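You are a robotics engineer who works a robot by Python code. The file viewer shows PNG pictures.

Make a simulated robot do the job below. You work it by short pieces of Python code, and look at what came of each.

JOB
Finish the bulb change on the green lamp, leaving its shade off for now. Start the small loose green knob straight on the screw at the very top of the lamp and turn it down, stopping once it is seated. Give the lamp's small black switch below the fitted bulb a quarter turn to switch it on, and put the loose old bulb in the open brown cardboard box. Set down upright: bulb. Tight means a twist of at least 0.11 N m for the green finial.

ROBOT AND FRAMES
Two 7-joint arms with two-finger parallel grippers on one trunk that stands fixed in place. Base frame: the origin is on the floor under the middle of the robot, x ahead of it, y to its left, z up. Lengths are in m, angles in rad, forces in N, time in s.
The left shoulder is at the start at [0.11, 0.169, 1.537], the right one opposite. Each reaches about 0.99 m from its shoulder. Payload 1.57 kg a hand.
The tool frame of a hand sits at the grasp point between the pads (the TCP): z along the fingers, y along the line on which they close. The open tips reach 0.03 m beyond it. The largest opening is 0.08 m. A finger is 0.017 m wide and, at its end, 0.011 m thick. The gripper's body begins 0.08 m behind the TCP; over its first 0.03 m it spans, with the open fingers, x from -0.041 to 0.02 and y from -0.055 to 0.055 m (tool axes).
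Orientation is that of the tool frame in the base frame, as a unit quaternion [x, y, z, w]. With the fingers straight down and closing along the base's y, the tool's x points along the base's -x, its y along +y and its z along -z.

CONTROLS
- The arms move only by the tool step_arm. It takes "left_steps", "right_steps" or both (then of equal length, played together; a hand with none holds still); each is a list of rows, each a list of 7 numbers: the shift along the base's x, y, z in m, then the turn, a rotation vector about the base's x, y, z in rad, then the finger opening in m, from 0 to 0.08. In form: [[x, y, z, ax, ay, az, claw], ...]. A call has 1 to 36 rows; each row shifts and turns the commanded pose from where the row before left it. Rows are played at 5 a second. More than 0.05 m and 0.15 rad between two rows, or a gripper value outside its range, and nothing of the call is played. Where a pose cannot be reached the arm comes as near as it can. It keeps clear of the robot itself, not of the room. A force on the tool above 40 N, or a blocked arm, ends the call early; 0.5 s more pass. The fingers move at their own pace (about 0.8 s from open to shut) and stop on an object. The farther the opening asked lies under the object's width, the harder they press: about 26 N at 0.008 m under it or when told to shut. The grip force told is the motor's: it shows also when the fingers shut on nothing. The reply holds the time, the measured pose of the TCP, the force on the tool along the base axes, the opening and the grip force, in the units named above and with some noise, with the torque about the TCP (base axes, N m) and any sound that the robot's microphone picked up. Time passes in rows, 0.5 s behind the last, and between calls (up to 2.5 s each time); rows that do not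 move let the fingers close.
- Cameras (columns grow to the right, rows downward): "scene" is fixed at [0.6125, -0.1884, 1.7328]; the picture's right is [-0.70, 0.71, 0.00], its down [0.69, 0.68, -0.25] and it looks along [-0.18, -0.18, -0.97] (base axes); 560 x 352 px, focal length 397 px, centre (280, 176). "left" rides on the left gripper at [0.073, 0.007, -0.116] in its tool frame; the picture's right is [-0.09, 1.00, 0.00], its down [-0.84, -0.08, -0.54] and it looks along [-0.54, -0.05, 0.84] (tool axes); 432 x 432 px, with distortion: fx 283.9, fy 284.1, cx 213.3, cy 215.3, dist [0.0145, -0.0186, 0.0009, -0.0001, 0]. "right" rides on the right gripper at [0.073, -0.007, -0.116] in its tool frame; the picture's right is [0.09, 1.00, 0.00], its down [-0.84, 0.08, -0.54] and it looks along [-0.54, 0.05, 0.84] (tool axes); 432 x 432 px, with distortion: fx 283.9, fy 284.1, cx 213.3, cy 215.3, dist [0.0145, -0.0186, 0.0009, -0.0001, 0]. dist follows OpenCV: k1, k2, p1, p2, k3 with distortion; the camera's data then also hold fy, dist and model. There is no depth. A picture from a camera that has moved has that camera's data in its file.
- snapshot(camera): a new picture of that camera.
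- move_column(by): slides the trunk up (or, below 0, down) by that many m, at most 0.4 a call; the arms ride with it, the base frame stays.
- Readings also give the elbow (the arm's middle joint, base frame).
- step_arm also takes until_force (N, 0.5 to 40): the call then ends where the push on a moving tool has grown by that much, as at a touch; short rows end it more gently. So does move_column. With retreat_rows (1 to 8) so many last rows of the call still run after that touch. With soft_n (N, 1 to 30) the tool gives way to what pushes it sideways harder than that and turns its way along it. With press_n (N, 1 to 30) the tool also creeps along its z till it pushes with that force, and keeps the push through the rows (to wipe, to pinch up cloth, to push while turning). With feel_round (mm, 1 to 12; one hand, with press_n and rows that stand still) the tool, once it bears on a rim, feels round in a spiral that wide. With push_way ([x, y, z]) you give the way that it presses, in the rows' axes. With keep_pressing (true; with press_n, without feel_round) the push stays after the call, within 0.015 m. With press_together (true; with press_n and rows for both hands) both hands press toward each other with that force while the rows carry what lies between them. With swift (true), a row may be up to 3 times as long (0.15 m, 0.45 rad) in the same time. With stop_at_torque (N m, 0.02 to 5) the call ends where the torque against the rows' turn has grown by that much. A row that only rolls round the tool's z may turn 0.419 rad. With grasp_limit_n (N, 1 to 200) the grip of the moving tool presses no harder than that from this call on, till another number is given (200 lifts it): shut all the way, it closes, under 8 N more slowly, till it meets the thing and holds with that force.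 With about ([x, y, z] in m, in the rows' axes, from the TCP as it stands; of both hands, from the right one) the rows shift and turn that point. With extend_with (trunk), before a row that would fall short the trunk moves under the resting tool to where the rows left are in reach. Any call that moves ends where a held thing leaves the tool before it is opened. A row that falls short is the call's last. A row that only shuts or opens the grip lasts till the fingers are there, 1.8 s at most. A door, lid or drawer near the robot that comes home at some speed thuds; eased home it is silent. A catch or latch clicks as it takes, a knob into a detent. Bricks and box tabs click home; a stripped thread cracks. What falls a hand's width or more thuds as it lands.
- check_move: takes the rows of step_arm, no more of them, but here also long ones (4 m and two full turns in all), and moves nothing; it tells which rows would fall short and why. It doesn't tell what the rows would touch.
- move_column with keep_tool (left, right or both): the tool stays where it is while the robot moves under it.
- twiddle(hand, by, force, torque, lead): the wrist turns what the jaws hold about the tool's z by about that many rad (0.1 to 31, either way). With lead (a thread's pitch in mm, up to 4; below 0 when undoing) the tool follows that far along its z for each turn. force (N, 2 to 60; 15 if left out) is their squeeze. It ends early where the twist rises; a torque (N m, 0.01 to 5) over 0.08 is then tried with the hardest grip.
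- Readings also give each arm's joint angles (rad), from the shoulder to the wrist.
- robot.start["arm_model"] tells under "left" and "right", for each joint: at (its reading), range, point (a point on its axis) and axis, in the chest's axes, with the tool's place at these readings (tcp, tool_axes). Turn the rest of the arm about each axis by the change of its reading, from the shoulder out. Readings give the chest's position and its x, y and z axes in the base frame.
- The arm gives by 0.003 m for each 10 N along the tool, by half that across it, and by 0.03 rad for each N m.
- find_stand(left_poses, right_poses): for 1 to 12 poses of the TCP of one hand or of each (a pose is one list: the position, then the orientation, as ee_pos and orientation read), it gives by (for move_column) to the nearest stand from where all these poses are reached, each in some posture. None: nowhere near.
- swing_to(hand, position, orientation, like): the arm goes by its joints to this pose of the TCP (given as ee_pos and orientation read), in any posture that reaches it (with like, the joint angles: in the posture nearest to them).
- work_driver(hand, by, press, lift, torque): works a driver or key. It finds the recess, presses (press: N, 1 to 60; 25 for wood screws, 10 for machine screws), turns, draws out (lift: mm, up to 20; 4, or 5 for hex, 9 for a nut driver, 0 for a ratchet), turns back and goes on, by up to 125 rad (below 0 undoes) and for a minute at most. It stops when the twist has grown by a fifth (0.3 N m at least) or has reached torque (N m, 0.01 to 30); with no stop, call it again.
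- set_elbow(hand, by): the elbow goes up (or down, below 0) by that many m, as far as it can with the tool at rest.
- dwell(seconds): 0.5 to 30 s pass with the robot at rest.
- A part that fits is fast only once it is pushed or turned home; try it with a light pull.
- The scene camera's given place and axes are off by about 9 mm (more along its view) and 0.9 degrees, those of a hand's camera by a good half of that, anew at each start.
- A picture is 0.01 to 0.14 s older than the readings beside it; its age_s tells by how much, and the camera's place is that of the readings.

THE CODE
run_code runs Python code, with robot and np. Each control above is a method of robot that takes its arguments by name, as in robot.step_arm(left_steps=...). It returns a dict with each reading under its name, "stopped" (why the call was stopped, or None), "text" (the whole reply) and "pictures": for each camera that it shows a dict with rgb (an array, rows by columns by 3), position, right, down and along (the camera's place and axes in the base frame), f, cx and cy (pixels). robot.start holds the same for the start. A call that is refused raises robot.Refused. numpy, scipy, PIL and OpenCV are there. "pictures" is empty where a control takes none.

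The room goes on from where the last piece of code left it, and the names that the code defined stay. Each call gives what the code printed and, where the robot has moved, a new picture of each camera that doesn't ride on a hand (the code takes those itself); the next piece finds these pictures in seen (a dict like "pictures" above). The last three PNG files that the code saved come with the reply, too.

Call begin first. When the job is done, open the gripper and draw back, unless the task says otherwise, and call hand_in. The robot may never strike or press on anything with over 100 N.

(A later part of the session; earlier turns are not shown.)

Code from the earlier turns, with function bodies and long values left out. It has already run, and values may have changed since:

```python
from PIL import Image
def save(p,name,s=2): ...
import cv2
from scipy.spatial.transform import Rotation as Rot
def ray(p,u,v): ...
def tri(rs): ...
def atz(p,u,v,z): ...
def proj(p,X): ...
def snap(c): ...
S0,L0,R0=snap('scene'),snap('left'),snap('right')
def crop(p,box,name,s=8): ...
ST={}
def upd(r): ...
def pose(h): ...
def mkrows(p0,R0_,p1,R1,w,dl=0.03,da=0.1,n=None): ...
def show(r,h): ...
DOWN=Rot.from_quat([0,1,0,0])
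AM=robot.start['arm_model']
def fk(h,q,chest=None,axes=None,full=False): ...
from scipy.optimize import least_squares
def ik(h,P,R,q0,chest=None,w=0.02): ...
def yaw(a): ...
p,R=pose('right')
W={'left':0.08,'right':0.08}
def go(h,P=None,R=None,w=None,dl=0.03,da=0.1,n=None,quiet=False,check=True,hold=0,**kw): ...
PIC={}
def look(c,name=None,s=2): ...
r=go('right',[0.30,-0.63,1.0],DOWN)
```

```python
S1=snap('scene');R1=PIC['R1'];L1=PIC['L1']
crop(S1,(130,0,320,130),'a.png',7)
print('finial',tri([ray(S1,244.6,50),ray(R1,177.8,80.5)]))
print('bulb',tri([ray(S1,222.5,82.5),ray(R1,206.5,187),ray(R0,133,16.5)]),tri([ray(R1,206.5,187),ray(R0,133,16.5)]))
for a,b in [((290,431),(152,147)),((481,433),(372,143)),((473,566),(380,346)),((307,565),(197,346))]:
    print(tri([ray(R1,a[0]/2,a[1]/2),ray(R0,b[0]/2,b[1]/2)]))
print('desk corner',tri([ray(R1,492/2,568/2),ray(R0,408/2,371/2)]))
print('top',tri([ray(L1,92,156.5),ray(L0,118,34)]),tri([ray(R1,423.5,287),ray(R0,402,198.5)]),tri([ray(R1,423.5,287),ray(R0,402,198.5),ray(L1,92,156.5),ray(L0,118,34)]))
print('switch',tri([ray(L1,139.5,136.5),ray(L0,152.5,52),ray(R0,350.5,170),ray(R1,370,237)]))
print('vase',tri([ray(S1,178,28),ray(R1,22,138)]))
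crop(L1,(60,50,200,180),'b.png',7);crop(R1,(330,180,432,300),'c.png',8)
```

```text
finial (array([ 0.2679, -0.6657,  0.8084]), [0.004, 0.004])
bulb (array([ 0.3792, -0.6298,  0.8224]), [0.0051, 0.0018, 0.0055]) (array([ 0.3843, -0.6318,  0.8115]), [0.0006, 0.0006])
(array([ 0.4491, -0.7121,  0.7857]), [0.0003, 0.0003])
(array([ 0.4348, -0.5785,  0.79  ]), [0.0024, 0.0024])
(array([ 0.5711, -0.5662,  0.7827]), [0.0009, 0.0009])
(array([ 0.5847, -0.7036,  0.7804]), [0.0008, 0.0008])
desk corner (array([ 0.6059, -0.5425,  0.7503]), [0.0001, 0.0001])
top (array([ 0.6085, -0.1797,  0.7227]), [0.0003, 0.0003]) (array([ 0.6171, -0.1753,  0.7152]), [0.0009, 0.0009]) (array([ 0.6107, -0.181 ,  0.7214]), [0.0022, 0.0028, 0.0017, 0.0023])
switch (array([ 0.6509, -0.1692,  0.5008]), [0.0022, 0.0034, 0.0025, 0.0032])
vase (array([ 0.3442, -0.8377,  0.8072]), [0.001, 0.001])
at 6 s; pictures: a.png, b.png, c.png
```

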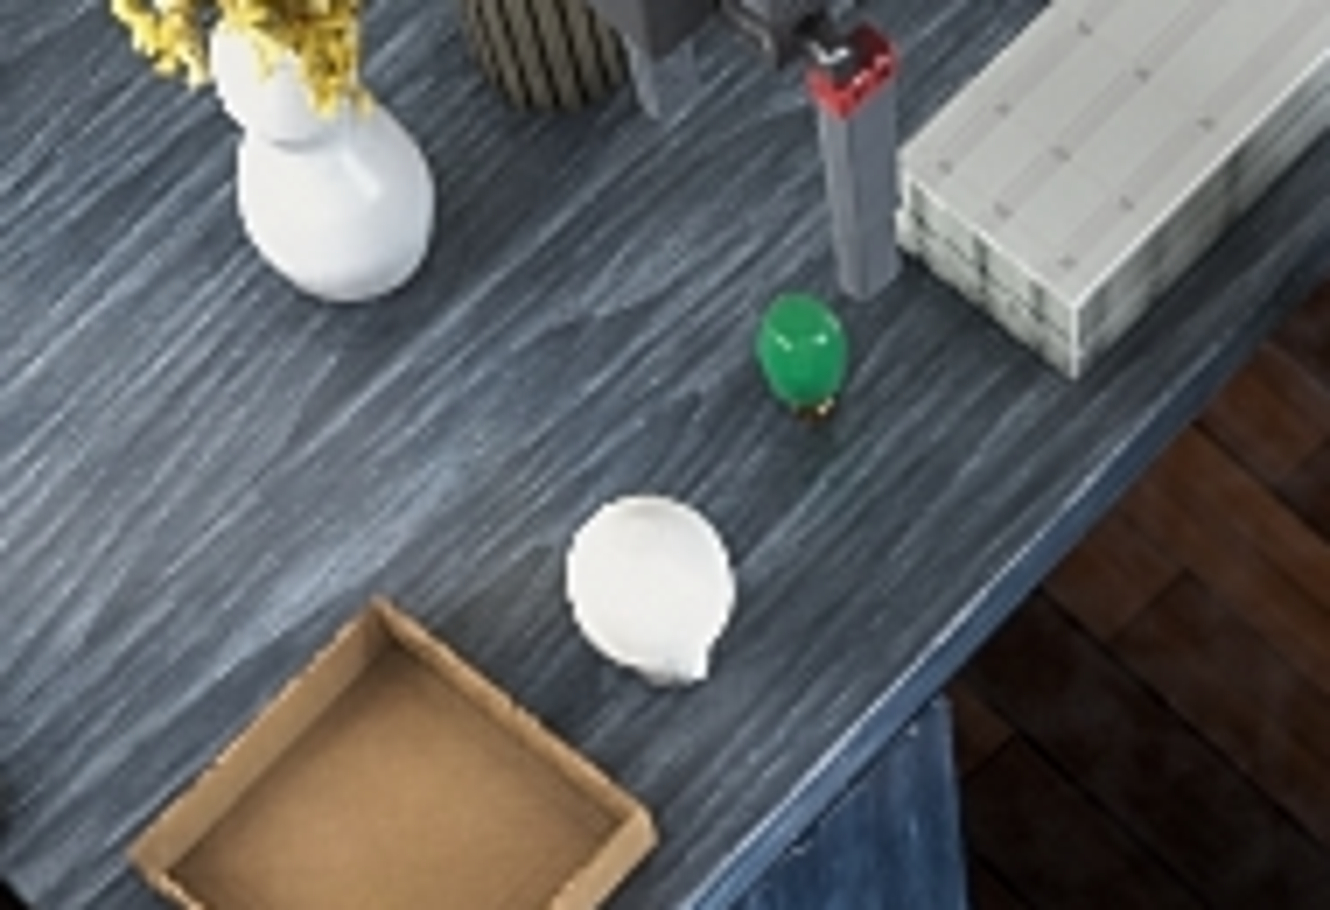

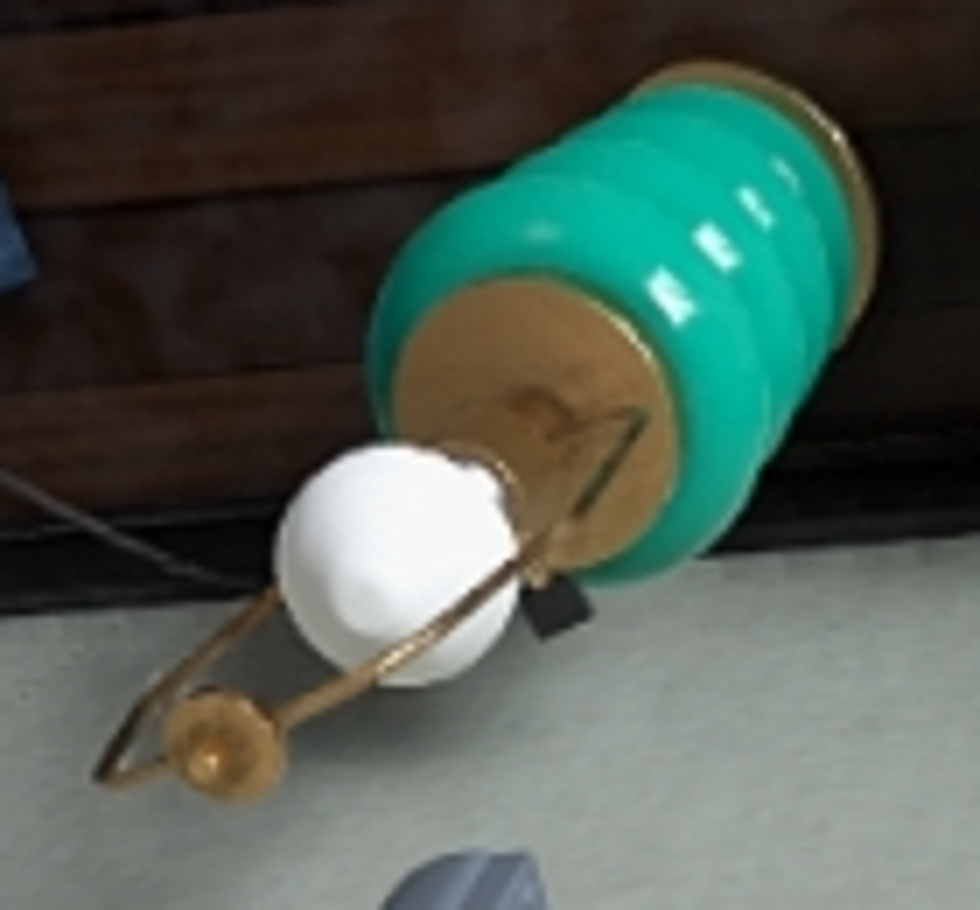

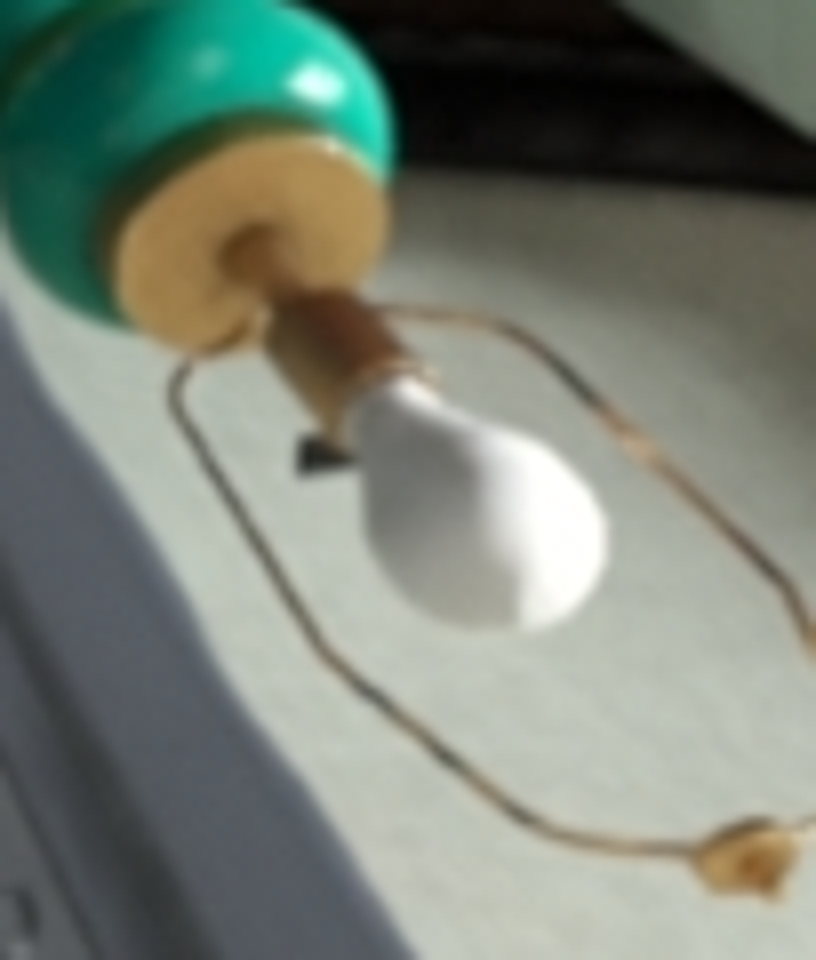

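```python
names=[]
for i,(P,a) in enumerate([([0.27,-0.655,0.92],0),([0.27,-0.645,0.92],-0.8),([0.27,-0.64,0.92],-1.57),([0.28,-0.64,0.92],-2.3),([0.29,-0.65,0.92],-3.0)]):
    r=go('right',P,yaw(a)*DOWN,da=0.14,hold=2)
    if r is None or r['stopped']: break
    p=look('right');PIC['RA%d'%i]=p;names.append('RA%d'%i)
def sheet(names,fn,s=1,cols=3):
    ims=[PIC[n]['rgb'] for n in names]
    while len(ims)%cols: ims.append(np.zeros_like(ims[0]))
    im=np.vstack([np.hstack(ims[i:i+cols]) for i in range(0,len(ims),cols)])
    im=Image.fromarray(im); im.resize((int(im.width*s),int(im.height*s)),Image.LANCZOS).save(fn)
sheet(names,'a.png',1.4)
```

```text
stop: None | pos [0.2643, -0.6548, 0.9187] q [0.0, 1.0, -0.001, 0.0] F [0.4, 0.2, 0.2] T [0.02, 0.02, -0.07] w 0.0802 ff 0.0
   j [0.576, 0.239, 0.468, 0.171, 0.656, -0.545, -1.25] elbow [0.1988, -0.4705, 1.2041] chest [0.0035, -0.0034, 1.4539] t 7.8
stop: None | pos [0.2737, -0.6443, 0.9199] q [0.388, 0.922, -0.001, -0.002] F [-0.6, 0.5, 0.6] T [0.02, 0.02, 0.01] w 0.0802 ff 0.1
   j [0.412, 0.23, 0.539, 0.14, 0.744, -0.532, -0.459] elbow [0.2117, -0.4597, 1.2125] chest [0.0036, -0.0012, 1.4524] t 9.4
stop: None | pos [0.271, -0.6393, 0.9198] q [0.707, 0.707, -0.001, 0.002] F [-0.4, -0.1, -1.1] T [0.02, -0.01, -0.03] w 0.0802 ff 0.1
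   j [0.48, 0.204, 0.527, 0.185, 0.798, -0.552, 0.393] elbow [0.1913, -0.4611, 1.2032] chest [0.0025, -0.0027, 1.4484] t 11.5
stop: None | pos [0.2811, -0.6418, 0.9212] q [0.913, 0.409, 0.0, -0.003] F [0.2, -0.2, 0.3] T [-0.01, 0.03, -0.04] w 0.0802 ff 0.1
   j [0.459, 0.225, 0.515, 0.162, 0.737, -0.545, 1.089] elbow [0.2111, -0.4617, 1.2066] chest [0.0026, -0.0019, 1.4527] t 13.9
stop: None | pos [0.2879, -0.6499, 0.9216] q [0.997, 0.072, 0.0, 0.001] F [0.2, -1.1, 0.4] T [0.0, -0.02, 0.01] w 0.0802 ff 0.1
   j [0.347, 0.304, 0.536, 0.056, 0.574, -0.485, 1.613] elbow [0.2473, -0.4642, 1.2317] chest [0.0029, -0.0019, 1.4523] t 15.6
at 16 s; pictures: scene, a.png
```

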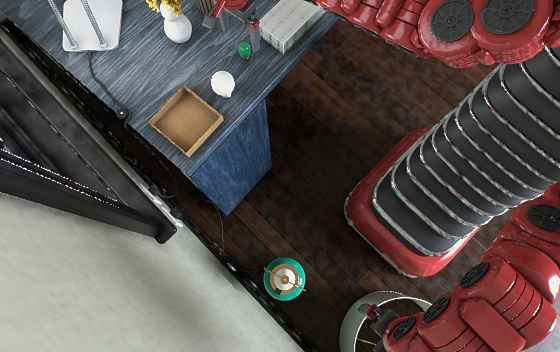

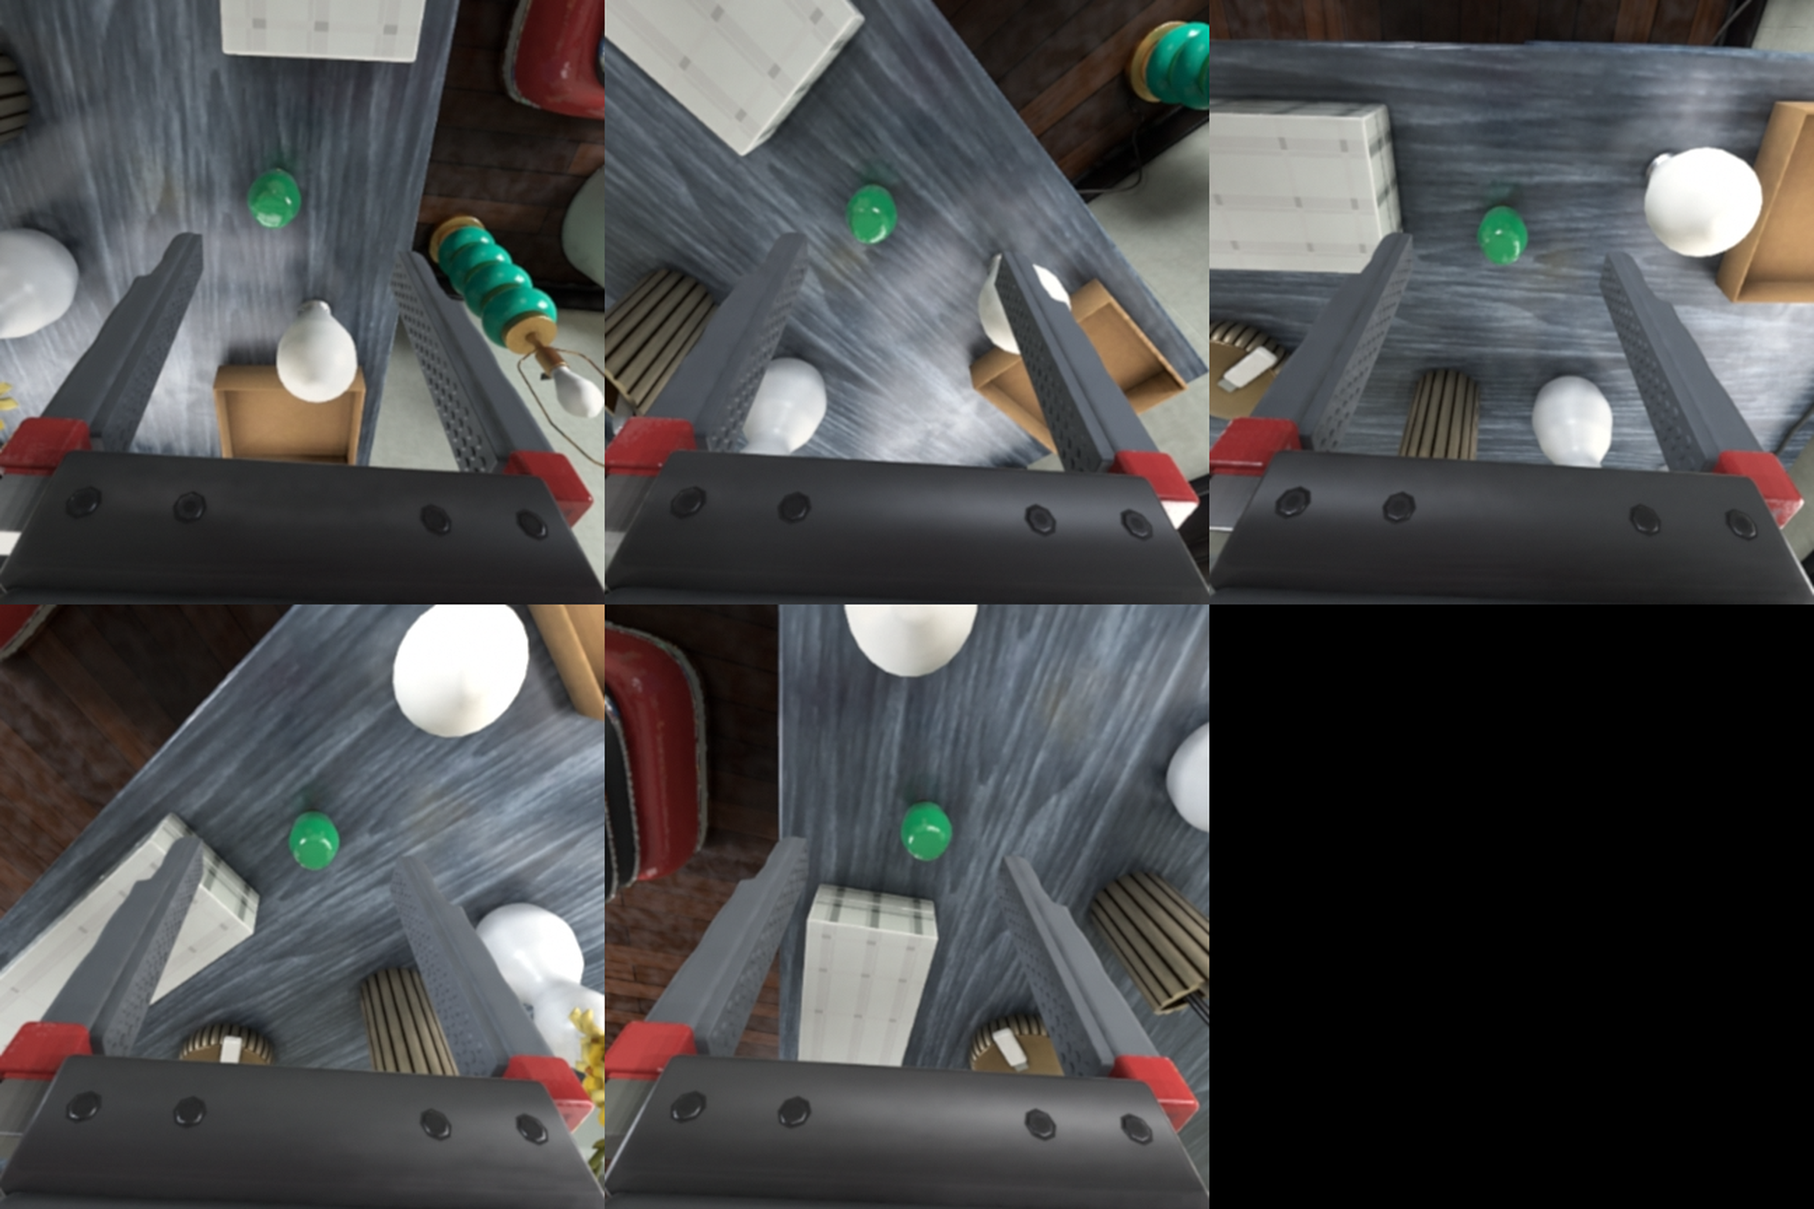

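```python
def snap(c):
    r=upd(robot.snapshot(camera=c)); return r['pictures'][c]
r=robot.snapshot(camera='right');print(r['text'])
PIC['R0']=R0;PIC['L0']=L0
def gmask(c):
    m=np.full((432,432),255,np.uint8)
    if c=='right':
        polys=[[(0,295),(30,285),(85,195),(125,160),(150,160),(150,200),(100,318),(335,330),(272,205),(275,172),(300,172),(335,215),(400,315),(432,340),(432,432),(0,432)]]
    else:
        polys=[[(0,305),(12,300),(80,200),(115,166),(142,166),(148,200),(95,322),(325,308),(273,185),(275,153),(303,153),(335,190),(410,288),(432,300),(432,432),(0,432)]]
    for q in polys: cv2.fillPoly(m,[np.array(q,np.int32)],0)
    return m
sift=cv2.SIFT_create(contrastThreshold=0.012,edgeThreshold=15)
def feats(p,c):
    g=cv2.cvtColor(p['rgb'],cv2.COLOR_RGB2GRAY)
    return sift.detectAndCompute(g,gmask(c))
def matches(names,c,tol=0.012):
    F={n:feats(PIC[n],c) for n in names}; bf=cv2.BFMatcher(); out=[]
    for i,a in enumerate(names):
        for b in names[i+1:]:
            if F[a][1] is None or F[b][1] is None: continue
            k=0
            for m1,m2 in bf.knnMatch(F[a][1],F[b][1],k=2):
                if m1.distance<0.75*m2.distance:
                    ua=np.array(F[a][0][m1.queryIdx].pt)-0.25;ub=np.array(F[b][0][m1.trainIdx].pt)-0.25
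                    X,e=tri([ray(PIC[a],*ua),ray(PIC[b],*ub)])
                    da=(X-PIC[a]['position'])@PIC[a]['along'];db=(X-PIC[b]['position'])@PIC[b]['along']
                    if da>0.1 and db>0.1 and X[2]>-0.3 and e[0]/da<0.03:
                        out.append((a,b,ua,ub,X));k+=1
            print(a,b,k,end='; ')
    return out
namesR=['R0','R1']+['RA%d'%i for i in range(5)]
MR=matches(namesR,'right')
def green(p):
    hsv=cv2.cvtColor(p['rgb'],cv2.COLOR_RGB2HSV)
    m=((hsv[...,0]>58)&(hsv[...,0]<80)&(hsv[...,1]>120)&(hsv[...,2]>50)).astype(np.uint8)
    cs,_=cv2.findContours(m,cv2.RETR_EXTERNAL,cv2.CHAIN_APPROX_NONE)
    c=max(cs,key=cv2.contourArea); return cv2.fitEllipse(cv2.convexHull(c)) ,c
G={}
for n in namesR[1:]:
    e,c=green(PIC[n]); G[n]=np.array(e[0]); print(n,np.round(e[0],1),np.round(e[1],1))
print(tri([ray(PIC[n],*G[n]) for n in G]))
```

```text
taken
R0 R1 63; R0 RA0 31; R0 RA1 31; R0 RA2 9; R0 RA3 42; R0 RA4 16; R1 RA0 200; R1 RA1 164; R1 RA2 114; R1 RA3 109; R1 RA4 117; RA0 RA1 141; RA0 RA2 77; RA0 RA3 76; RA0 RA4 82; RA1 RA2 156; RA1 RA3 132; RA1 RA4 99; RA2 RA3 180; RA2 RA4 134; RA3 RA4 322; R1 [178.2  79.8] [30.6 34.3]
RA0 [195.9 141.8] [36.1 38.1]
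RA1 [190.3 152.8] [35. 39.]
RA2 [209.  167.4] [34.1 39.1]
RA3 [224. 168.] [34.8 39.1]
RA4 [229.3 161. ] [35.2 40.6]
(array([ 0.2703, -0.6693,  0.802 ]), [0.0004, 0.0007, 0.0008, 0.0012, 0.0008, 0.0012])
at 16 s; pictures: none, as the robot has not moved
```

```python
print(r.keys())
def corr(p,d,e=None):
    q=dict(p); A=np.array([p['right'],p['down'],p['along']]).T
    U,_,Vt=np.linalg.svd(A);A=U@Vt
    pos=p['position']+A@d[:3]; A2=A@Rot.from_rotvec(d[3:6]).as_matrix()
    if e is not None:
        pos=pos+e[:3];A2=Rot.from_rotvec(e[3:6]).as_matrix()@A2
    q['position']=pos;q['right'],q['down'],q['along']=A2.T
    return q
def norm_dir(p,u):
    K=np.array([[p['f'],0,p['cx']],[0,p.get('fy',p['f']),p['cy']],[0,0,1]])
    x,y=cv2.undistortPoints(np.array([[u]],float),K,np.array(p.get('dist',np.zeros(5)),float))[0,0]
    v=np.array([x,y,1]);return v/np.linalg.norm(v)
def calib(names,M,sp=0.0005,sa=0.002):
    ia=np.array([names.index(m[0]) for m in M]);ib=np.array([names.index(m[1]) for m in M])
    va=np.array([norm_dir(PIC[m[0]],m[2]) for m in M]);vb=np.array([norm_dir(PIC[m[1]],m[3]) for m in M])
    def geo(x):
        cs=[corr(PIC[n],x[:6],x[6+6*i:12+6*i]) for i,n in enumerate(names)]
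        O=np.array([c['position'] for c in cs]);A=np.array([np.array([c['right'],c['down'],c['along']]).T for c in cs])
        da=np.einsum('nij,nj->ni',A[ia],va);db=np.einsum('nij,nj->ni',A[ib],vb)
        b=O[ib]-O[ia]
        na=np.cross(b,da);nb=np.cross(b,db)
        e=np.einsum('ni,ni->n',na,db)/np.sqrt((na**2).sum(1)+(nb**2).sum(1))*284
        return e,O,da,db
    def f(x):
        e=geo(x)[0]
        e=np.sign(e)*np.sqrt(2*np.log1p((e/0.4)**2/2))
        return np.r_[e,x[:3]/0.004,x[3:6]/0.008,(x[6:].reshape(-1,6)/np.r_[[sp]*3,[sa]*3]).ravel()]
    x=np.zeros(6+6*len(names))
    def f0(x): return np.r_[np.arcsinh(geo(x)[0]),x[:3]/0.004,x[3:6]/0.008,(x[6:].reshape(-1,6)/np.r_[[sp]*3,[sa]*3]).ravel()]
    x=least_squares(f0,x,x_scale=1e-3).x
    s=least_squares(f,x,x_scale=1e-3)
    e=geo(s.x)[0]
    C=np.linalg.inv(s.jac.T@s.jac)
    print('med err',np.median(np.abs(geo(x*0)[0])),'->',np.median(np.abs(e)),'d',s.x[:6],'sd',np.sqrt(np.diag(C))[:6])
    print(s.x[6:].reshape(-1,6))
    return s.x,e
xR,e=calib(namesR,MR)
CR={n:corr(PIC[n],xR[:6],xR[6+6*i:12+6*i]) for i,n in enumerate(namesR)}
print('finial',tri([ray(CR[n],*G[n]) for n in G]))
Z=np.array([tri([ray(CR[m[0]],*m[2]),ray(CR[m[1]],*m[3])])[0] for m,ee in zip(MR,e) if abs(ee)<0.7])
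D=Z[(abs(Z[:,2]-0.755)<0.015)];print(len(D),np.percentile(D[:,2],[10,25,50,75,90]))
```

```text
dict_keys(['stopped', 'text', 'taken', 'pictures'])
med err 0.6129105424581773 -> 0.10669215577108276 d [-0.0009 -0.0042 -0.0027 -0.0073  0.0053 -0.0027] sd [0.0003 0.0022 0.0034 0.0012 0.002  0.0026]
[[ 0.0003  0.     -0.0003  0.0003 -0.0015  0.0007]
 [-0.0001  0.0002 -0.0003  0.0008 -0.0008 -0.0012]
 [-0.0002 -0.0005  0.0003 -0.0013  0.0021 -0.0001]
 [-0.0002  0.0004 -0.0001  0.0002  0.0005  0.0011]
 [ 0.0001 -0.0004 -0.0004  0.0003 -0.0011  0.0009]
 [ 0.0004  0.      0.0005 -0.0003 -0.0007  0.0005]
 [-0.0003  0.0002  0.0003  0.0009  0.0014 -0.0017]]
finial (array([ 0.27  , -0.6701,  0.793 ]), [0.0006, 0.0002, 0.0002, 0.0002, 0.0003, 0.0003])
1849 [0.7523 0.7531 0.7537 0.7544 0.7553]
at 16 s; pictures: none, as the robot has not moved
```

```python
def settle(t=0.5): return upd(robot.dwell(seconds=t))
def rx(a): return Rot.from_rotvec([a,0,0])
def ry(a): return Rot.from_rotvec([0,a,0])
r=settle();show(r,'right')
r=go('right',[0.27,-0.60,0.92],yaw(-1.57)*DOWN,da=0.14)
Rt=rx(-0.7)*yaw(-1.57)*DOWN
print(Rt.as_matrix())
r=go('right',[0.27,-0.58,0.89],Rt,hold=3)
if r:
    settle();look('right','RB0')
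    r=go('right',[0.27,-0.57,0.835],Rt,hold=3)
    settle();look('right','RB1')
```

```text
stop: None | pos [0.2882, -0.6497, 0.9212] q [0.997, 0.073, 0.0, 0.001] F [-0.2, -0.1, -0.1] T [0.01, 0.03, -0.05] w 0.0802 ff 0.0
   j [0.347, 0.304, 0.534, 0.056, 0.572, -0.485, 1.613] elbow [0.2473, -0.4642, 1.2317] chest [0.0028, -0.0019, 1.4523] t 16.1
stop: None | pos [0.2704, -0.6004, 0.9196] q [0.707, 0.707, -0.001, 0.0] F [0.1, -0.1, -0.6] T [0.04, -0.02, -0.02] w 0.0802 ff 0.0
   j [0.611, 0.134, 0.52, 0.298, 0.944, -0.588, 0.63] elbow [0.1551, -0.4425, 1.1798] chest [0.0026, -0.0019, 1.4483] t 18.8
[[-0.0008  1.      0.    ]
 [ 0.7648  0.0006 -0.6442]
 [-0.6442 -0.0005 -0.7648]]
stop: None | pos [0.2692, -0.5819, 0.8897] q [0.666, 0.664, -0.238, 0.243] F [-0.1, 0.0, 0.0] T [-0.02, 0.01, -0.02] w 0.0802 ff 0.0
   j [0.555, -0.068, 0.475, 0.463, 0.248, -0.442, 1.344] elbow [0.091, -0.3353, 1.1168] chest [0.0022, -0.0022, 1.4527] t 20.8
stop: None | pos [0.27, -0.5685, 0.8381] q [0.662, 0.665, -0.246, 0.242] F [0.0, 0.1, 0.3] T [0.0, 0.02, -0.02] w 0.0802 ff 0.0
   j [0.398, -0.073, 0.391, 0.405, 0.065, -0.4, 1.408] elbow [0.1046, -0.3182, 1.0867] chest [0.0022, -0.002, 1.4527] t 22.8
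at 23 s; pictures: scene, RB0.png, RB1.png
```

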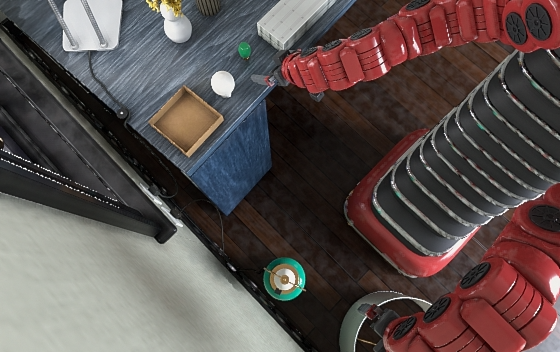

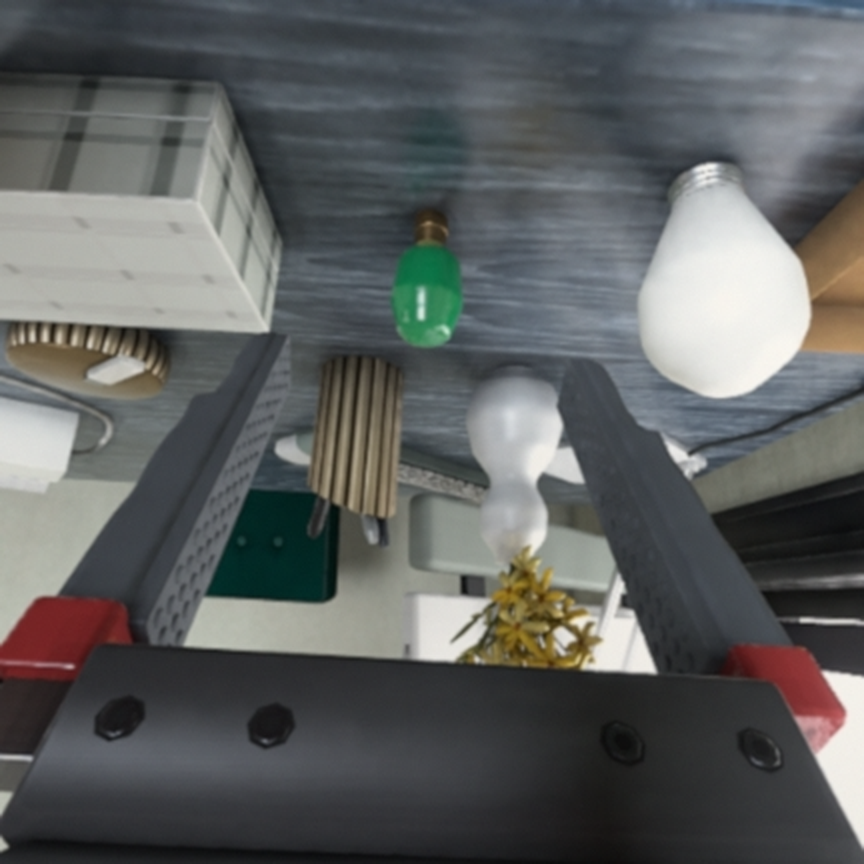

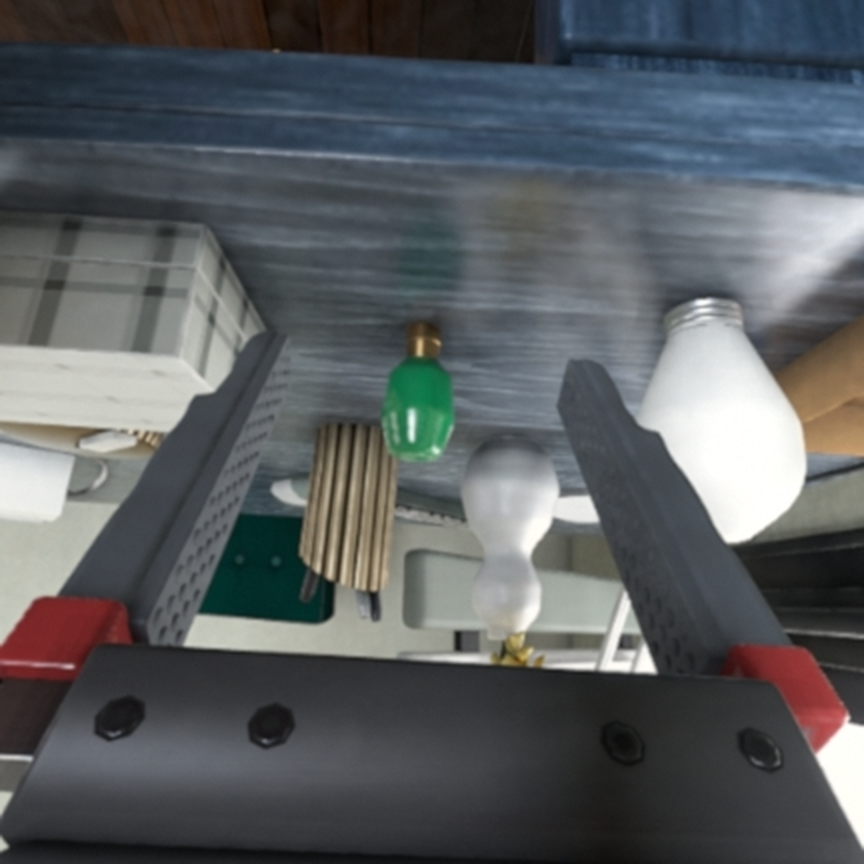

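```python
namesR=['R0','R1']+['RA%d'%i for i in range(5)]+['RB0','RB1']
MR=matches(namesR,'right')
xR,e=calib(namesR,MR)
CR={n:corr(PIC[n],xR[:6],xR[6+6*i:12+6*i]) for i,n in enumerate(namesR)}
for n in ['RB0','RB1']:
    ee,c=green(PIC[n]); G[n]=np.array(ee[0]);print(ee)
print('finial',tri([ray(CR[n],*G[n]) for n in G]))
Z=np.array([tri([ray(CR[m[0]],*m[2]),ray(CR[m[1]],*m[3])])[0] for m,ee in zip(MR,e) if abs(ee)<0.7])
D=Z[(abs(Z[:,2]-0.755)<0.015)];print(len(D),np.percentile(D[:,2],[10,25,50,75,90]))
def rectify(p,C,half,res=0.0002,up=np.array([0,0,1.]),nrm=None):
    # picture resampled on the upright plane through C that faces the camera
    C=np.array(C,float); n=(C-p['position']) if nrm is None else np.array(nrm,float); n=n-up*(n@up); n/=np.linalg.norm(n); rt=np.cross(n,up)
    a=np.arange(-half[0],half[0],res);b=np.arange(half[1],-half[1],-res)
    A,B=np.meshgrid(a,b);X=C+A[...,None]*rt+B[...,None]*up
    uv=proj_n(p,X.reshape(-1,3)).reshape(A.shape+(2,)).astype(np.float32)
    im=cv2.remap(p['rgb'],uv[...,0],uv[...,1],cv2.INTER_CUBIC)
    for k in np.arange(-0.2,0.2,0.01):
        x=int(round((k+half[0])/res));y=int(round((half[1]-k)/res))
        col=(255,0,0) if abs(k)<1e-6 else (255,255,0)
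        if 0<=x<im.shape[1]: im[::6,x]=col
        if 0<=y<im.shape[0]: im[y,::6]=col
    return im
def proj_n(p,X):
    X=X-p['position'];z=X@p['along'];x=X@p['right']/z;y=X@p['down']/z
    if 'dist' in p:
        k1,k2,p1,p2,k3=p['dist'];r2=x*x+y*y;f=1+k1*r2+k2*r2*r2+k3*r2**3
        x,y=x*f+2*p1*x*y+p2*(r2+2*x*x),y*f+p1*(r2+2*y*y)+2*p2*x*y
    return np.c_[p['cx']+p['f']*x,p['cy']+p.get('fy',p['f'])*y]
Image.fromarray(np.hstack([rectify(CR[n],[0.27,-0.670,0.78],(0.03,0.05),0.000125) for n in['RB0','RB1']])).save('a.png')
Image.fromarray(np.hstack([rectify(CR[n],[0.386,-0.631,0.80],(0.045,0.07),0.0002) for n in['RB0','RB1','RA0']])).save('b.png')
```

```text
R0 R1 63; R0 RA0 31; R0 RA1 31; R0 RA2 9; R0 RA3 42; R0 RA4 16; R0 RB0 1; R0 RB1 2; R1 RA0 200; R1 RA1 164; R1 RA2 114; R1 RA3 109; R1 RA4 117; R1 RB0 30; R1 RB1 16; RA0 RA1 141; RA0 RA2 77; RA0 RA3 76; RA0 RA4 82; RA0 RB0 26; RA0 RB1 5; RA1 RA2 156; RA1 RA3 132; RA1 RA4 99; RA1 RB0 32; RA1 RB1 7; RA2 RA3 180; RA2 RA4 134; RA2 RB0 47; RA2 RB1 15; RA3 RA4 322; RA3 RB0 36; RA3 RB1 10; RA4 RB0 25; RA4 RB1 9; RB0 RB1 100; med err 0.6309927153913508 -> 0.11999866024553113 d [-0.0009 -0.0014 -0.0069 -0.007   0.0053 -0.0021] sd [0.0003 0.0006 0.001  0.0012 0.0018 0.0021]
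[[ 0.0003 -0.0001 -0.0003 -0.0003 -0.0011  0.0005]
 [-0.0002  0.0001 -0.0004  0.0004 -0.0006 -0.0013]
 [-0.0002 -0.0005  0.0003 -0.0016  0.0023 -0.0002]
 [-0.0003  0.0004 -0.0001 -0.0003  0.001   0.001 ]
 [-0.     -0.0004 -0.0006 -0.0003 -0.0007  0.0009]
 [ 0.0003  0.0001  0.0004 -0.0006  0.0001  0.0003]
 [-0.0005  0.0002  0.0003  0.0011  0.0018 -0.0019]
 [ 0.0003  0.0002  0.0006 -0.0004 -0.0004  0.0007]
 [ 0.0004  0.     -0.0003  0.0014 -0.0014  0.002 ]]
((213.10916137695312, 145.95372009277344), (35.12117385864258, 51.17741775512695), 2.4938926696777344)
((208.58651733398438, 202.8995361328125), (36.21800994873047, 49.289878845214844), 3.7729806900024414)
finial (array([ 0.2697, -0.6702,  0.7975]), [0.0005, 0.0006, 0.0004, 0.0001, 0.0004, 0.0003, 0.0005, 0.0002])
2086 [0.7577 0.7585 0.7591 0.7598 0.7608]
at 23 s; pictures: a.png, b.png
```

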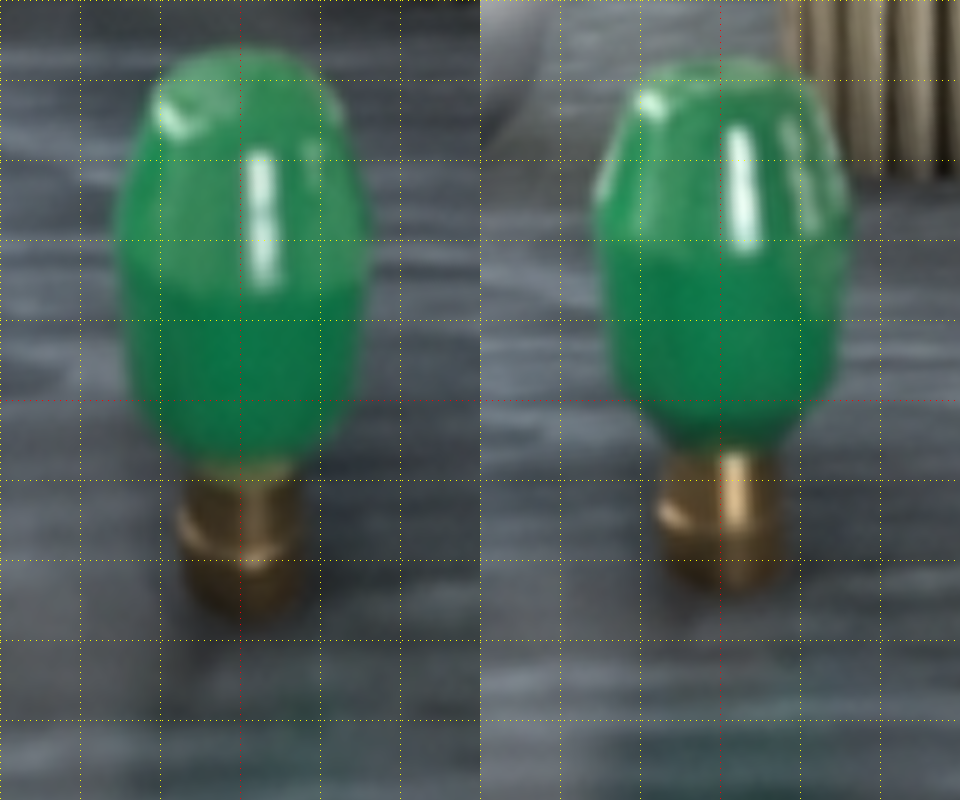

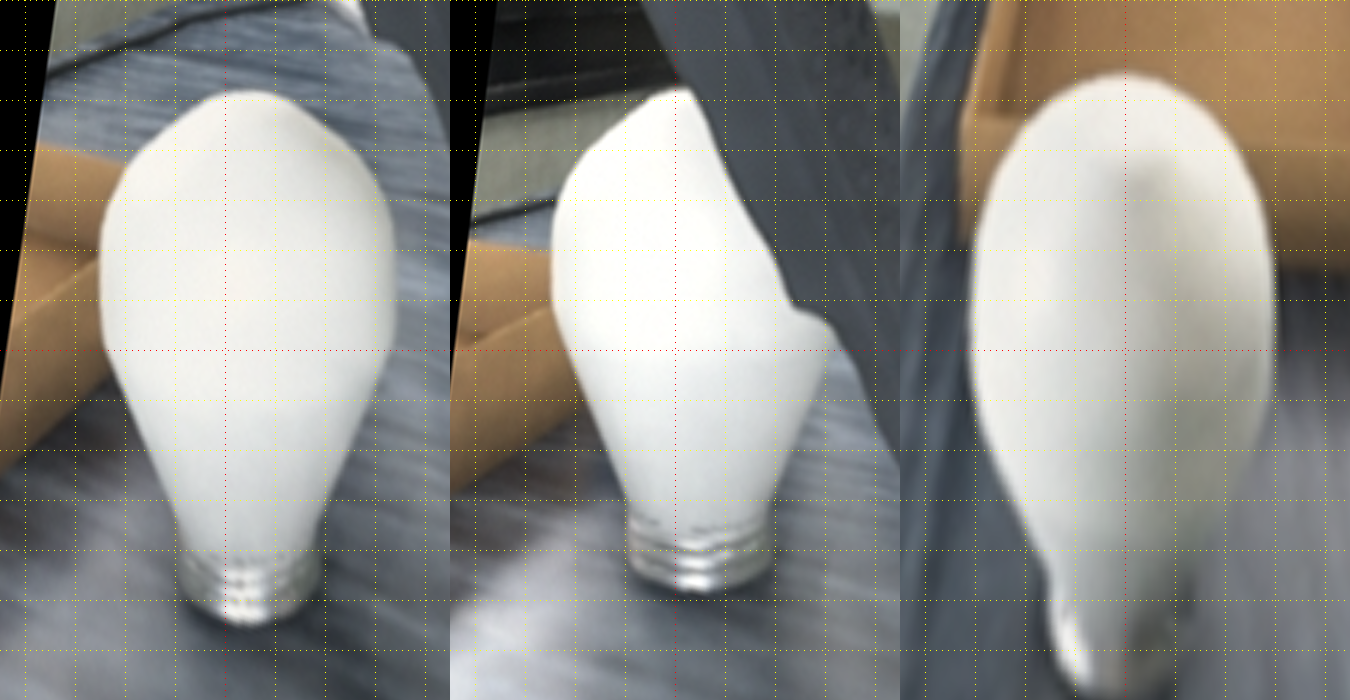

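```python
RF=yaw(-np.pi/2)*DOWN
r=go('right',[0.27,-0.60,0.90],Rt)
r=go('right',[0.27,-0.67,0.90],RF,w=0.06,hold=1)
r=upd(robot.move_column(by=-0.07,keep_tool='right'));show(r,'right');show(r,'left')
def fine(h,P,R,w=None,it=3,tol=0.0006,atol=0.004,**kw):
    for i in range(it):
        settle();p,Rr=pose(h)
        if np.linalg.norm(p-P)<tol and (Rr*R.inv()).magnitude()<atol: break
        r=go(h,P,R,w,quiet=True,hold=1,**kw)
        if r is None or r['stopped']: print('fine stop',r and r['stopped']);break
    else: settle()
    show(ST,h)
fine('right',np.array([0.2697,-0.6702,0.87]),RF)
p=look('right','RC0')
DR=xR[:6].copy()
print(green(p)[0],proj(corr(p,DR),[0.2697,-0.6702,0.7975]))
```

```text
stop: None | pos [0.2719, -0.6009, 0.8994] q [0.665, 0.663, -0.243, 0.243] F [-0.5, 0.2, -0.3] T [-0.02, 0.06, -0.02] w 0.0802 ff 0.0
   j [0.565, -0.051, 0.478, 0.449, 0.271, -0.438, 1.29] elbow [0.0988, -0.3488, 1.1199] chest [0.0021, -0.0022, 1.4527] t 25.3
stop: None | pos [0.2686, -0.6688, 0.8965] q [0.709, 0.705, 0.001, 0.001] F [-0.7, 0.1, 0.4] T [0.03, -0.03, -0.03] w 0.0599 ff 0.1
   j [0.632, 0.298, 0.403, 0.099, 0.473, -0.492, 0.213] elbow [0.2257, -0.4831, 1.208] chest [0.0032, -0.0019, 1.4489] t 27.6
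stop: None | pos [0.2692, -0.6692, 0.8962] q [0.709, 0.705, 0.001, 0.001] F [-0.7, 0.0, -0.1] T [-0.01, -0.02, -0.03] w 0.0599 ff 0.1
   j [0.595, 0.269, 0.482, 0.185, 0.623, -0.588, 0.311] elbow [0.2061, -0.4819, 1.1624] chest [0.0036, -0.0017, 1.3833] t 29.3
stop: None | pos [0.5481, 0.0009, 0.9305] q [0.001, 1.0, 0.001, -0.001] F [0.0, -0.1, 0.1] T [0.0, 0.02, -0.01] w 0.0802 ff 0.1
   j [0.199, 0.168, -0.583, 0.333, -1.065, -0.656, 0.037] elbow [0.352, 0.0075, 1.1661] chest [0.0036, -0.0017, 1.3833] t 29.3
stop: None | pos [0.2708, -0.6708, 0.8695] q [0.708, 0.706, 0.0, 0.001] F [0.2, 0.1, -0.4] T [0.01, -0.02, -0.02] w 0.0599 ff 0.0
   j [0.602, 0.281, 0.447, 0.152, 0.55, -0.55, 0.272] elbow [0.2154, -0.4835, 1.1552] chest [0.0036, -0.0018, 1.3833] t 34.3
((212.2558135986328, 158.01953125), (44.3824577331543, 49.710487365722656), 177.61834716796875) [212.3093 156.4824]
at 34 s; pictures: scene, RC0.png
```

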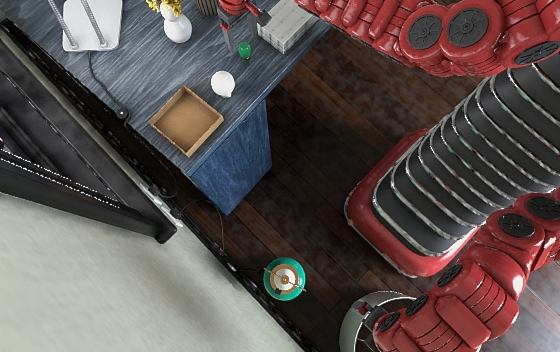

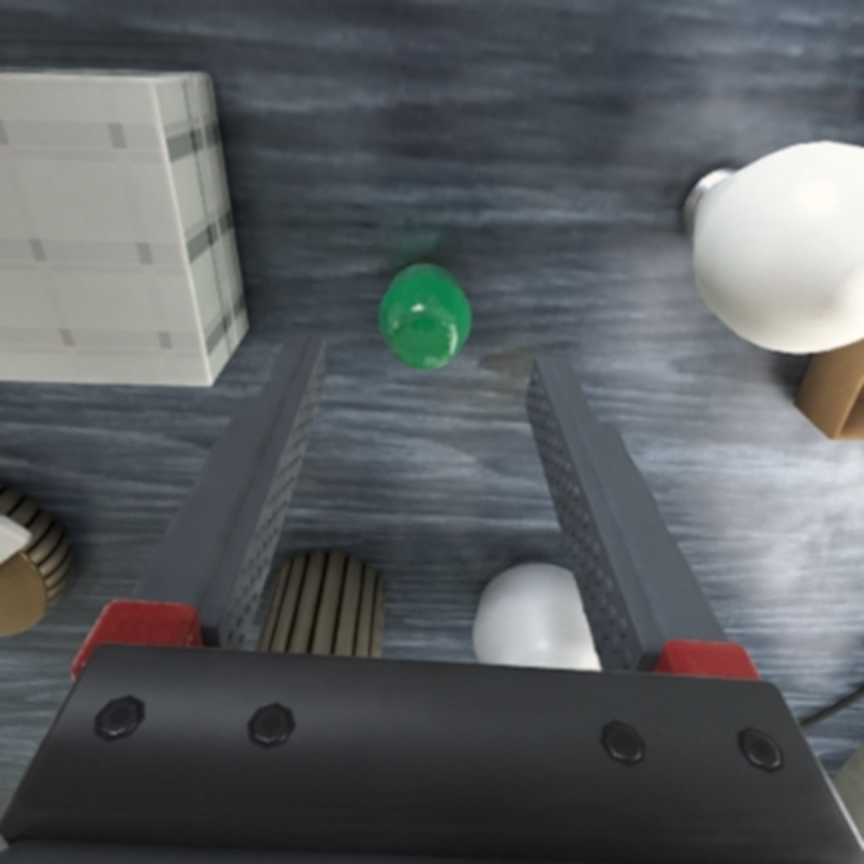

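```python
def tool_overlay(p,d,w,name,extra=[],s=4,box=(110,110,320,320)):
    c=corr(p,d);im=Image.fromarray(p['rgb']).crop(box);im=np.array(im.resize((im.width*s,im.height*s),Image.BICUBIC))
    def pt(X,col):
        u=(proj(c,X)+0.5-np.array(box[:2]))*s;cv2.circle(im,(int(u[0]),int(u[1])),3,col,-1)
    for sy in(-1,1):
        for x in(-0.0085,0.0085):
            for z in(0.03,0,-0.03): pt(p['tcp']+p['R'].apply([x,sy*w/2,z]),(255,0,0))
    pt(p['tcp'],(255,255,0))
    for X in extra: pt(X,(0,255,255))
    Image.fromarray(im).save(name)
FIN=np.array([0.2697,-0.6702,0.802])
r=go('right',FIN+[0,0,0.001],RF,dl=0.01,hold=2,until_force=5)
for i in range(3):
    settle();print(ST['right_ee_pos'],ST['right_orientation'])
p=look('right','RC1')
tool_overlay(p,DR,0.06,'a.png',[FIN+[0,0,0.018],FIN-[0,0,0.042]])
```

```text
stop: None | pos [0.2682, -0.67, 0.802] q [0.709, 0.706, 0.0, 0.0] F [-0.2, 0.1, -0.9] T [0.0, -0.01, -0.02] w 0.0599 ff 0.0
   j [0.742, 0.332, 0.321, 0.051, 0.346, -0.436, 0.178] elbow [0.2336, -0.4969, 1.1382] chest [0.0037, -0.0018, 1.3833] t 37.5
[0.2682, -0.67, 0.802] [0.708, 0.706, -0.001, -0.001]
[0.2682, -0.6699, 0.802] [0.708, 0.706, -0.001, -0.001]
[0.2682, -0.6699, 0.802] [0.708, 0.706, -0.001, -0.001]
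at 39 s; pictures: scene, RC1.png, a.png
```

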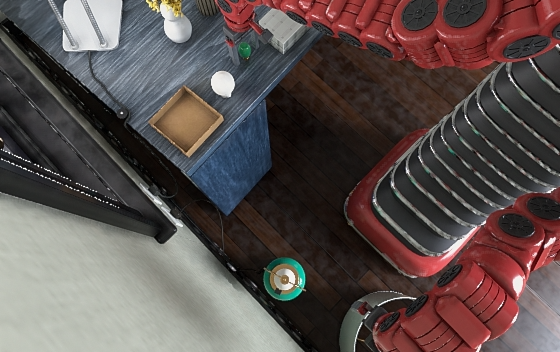

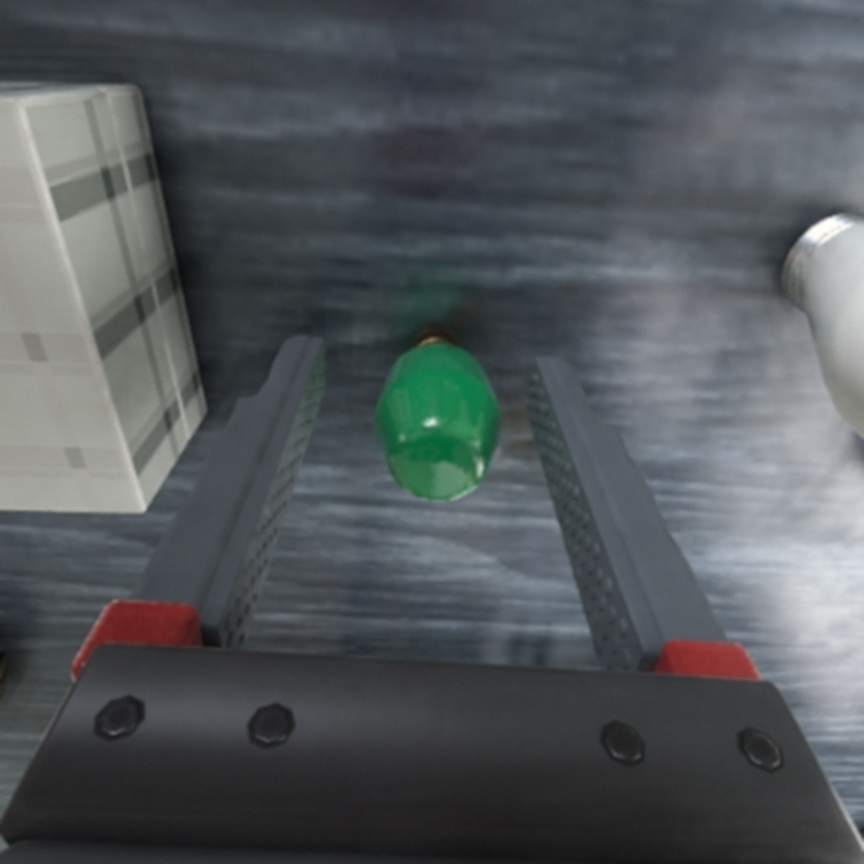

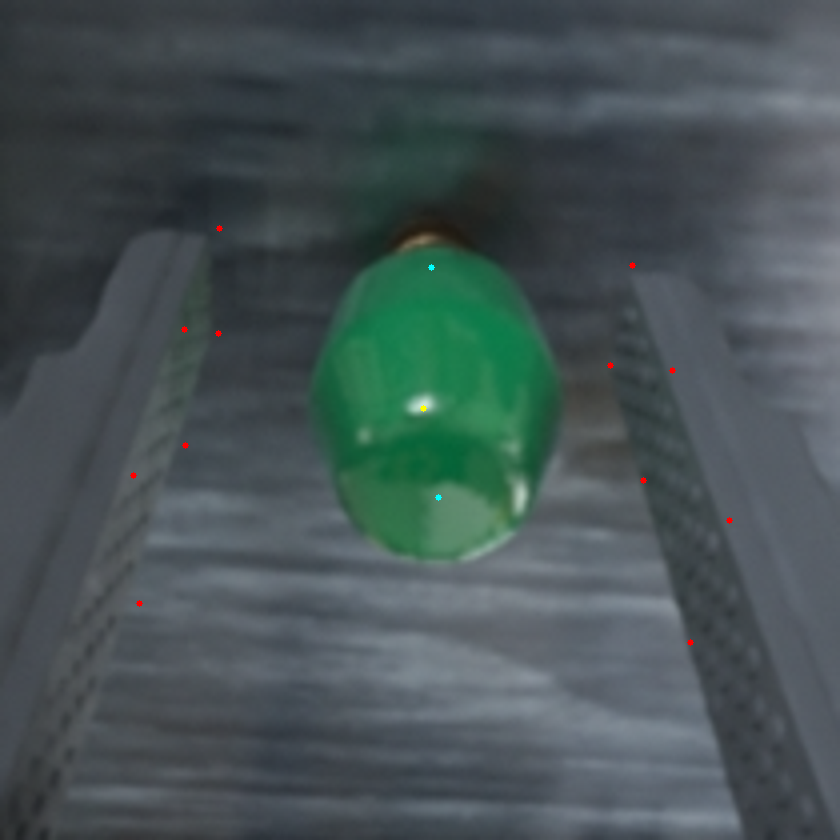

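```python
def step(h,d=(0,0,0),rv=(0,0,0),w=None,n=1,hold=0,quiet=False,**kw):
    if w is None: w=W[h]
    rows=[[float(x)/n for x in list(d)+list(rv)]+[float(w)]]*n+[[0,0,0,0,0,0,float(w)]]*hold
    r=upd(robot.step_arm(**{h+'_steps':rows},**kw));W[h]=w
    if not quiet: show(r,h)
    for k in r:
        if 'sound' in k: print('SOUND',r[k])
    return r
r=step('right',(0.0018,0,0.0005),w=0.042,hold=3)
p=look('right');tool_overlay(p,DR,0.042,'a.png',[FIN+[0,0,0.018],FIN-[0,0,0.042]])
```

```text
stop: None | pos [0.2688, -0.6707, 0.8033] q [0.708, 0.706, -0.001, -0.002] F [0.5, -0.5, -0.3] T [0.0, -0.01, 0.02] w 0.0417 ff 0.1
   j [0.74, 0.333, 0.319, 0.049, 0.34, -0.436, 0.183] elbow [0.2356, -0.4964, 1.1411] chest [0.0037, -0.0018, 1.3833] t 39.9
at 40 s; pictures: scene, a.png
```

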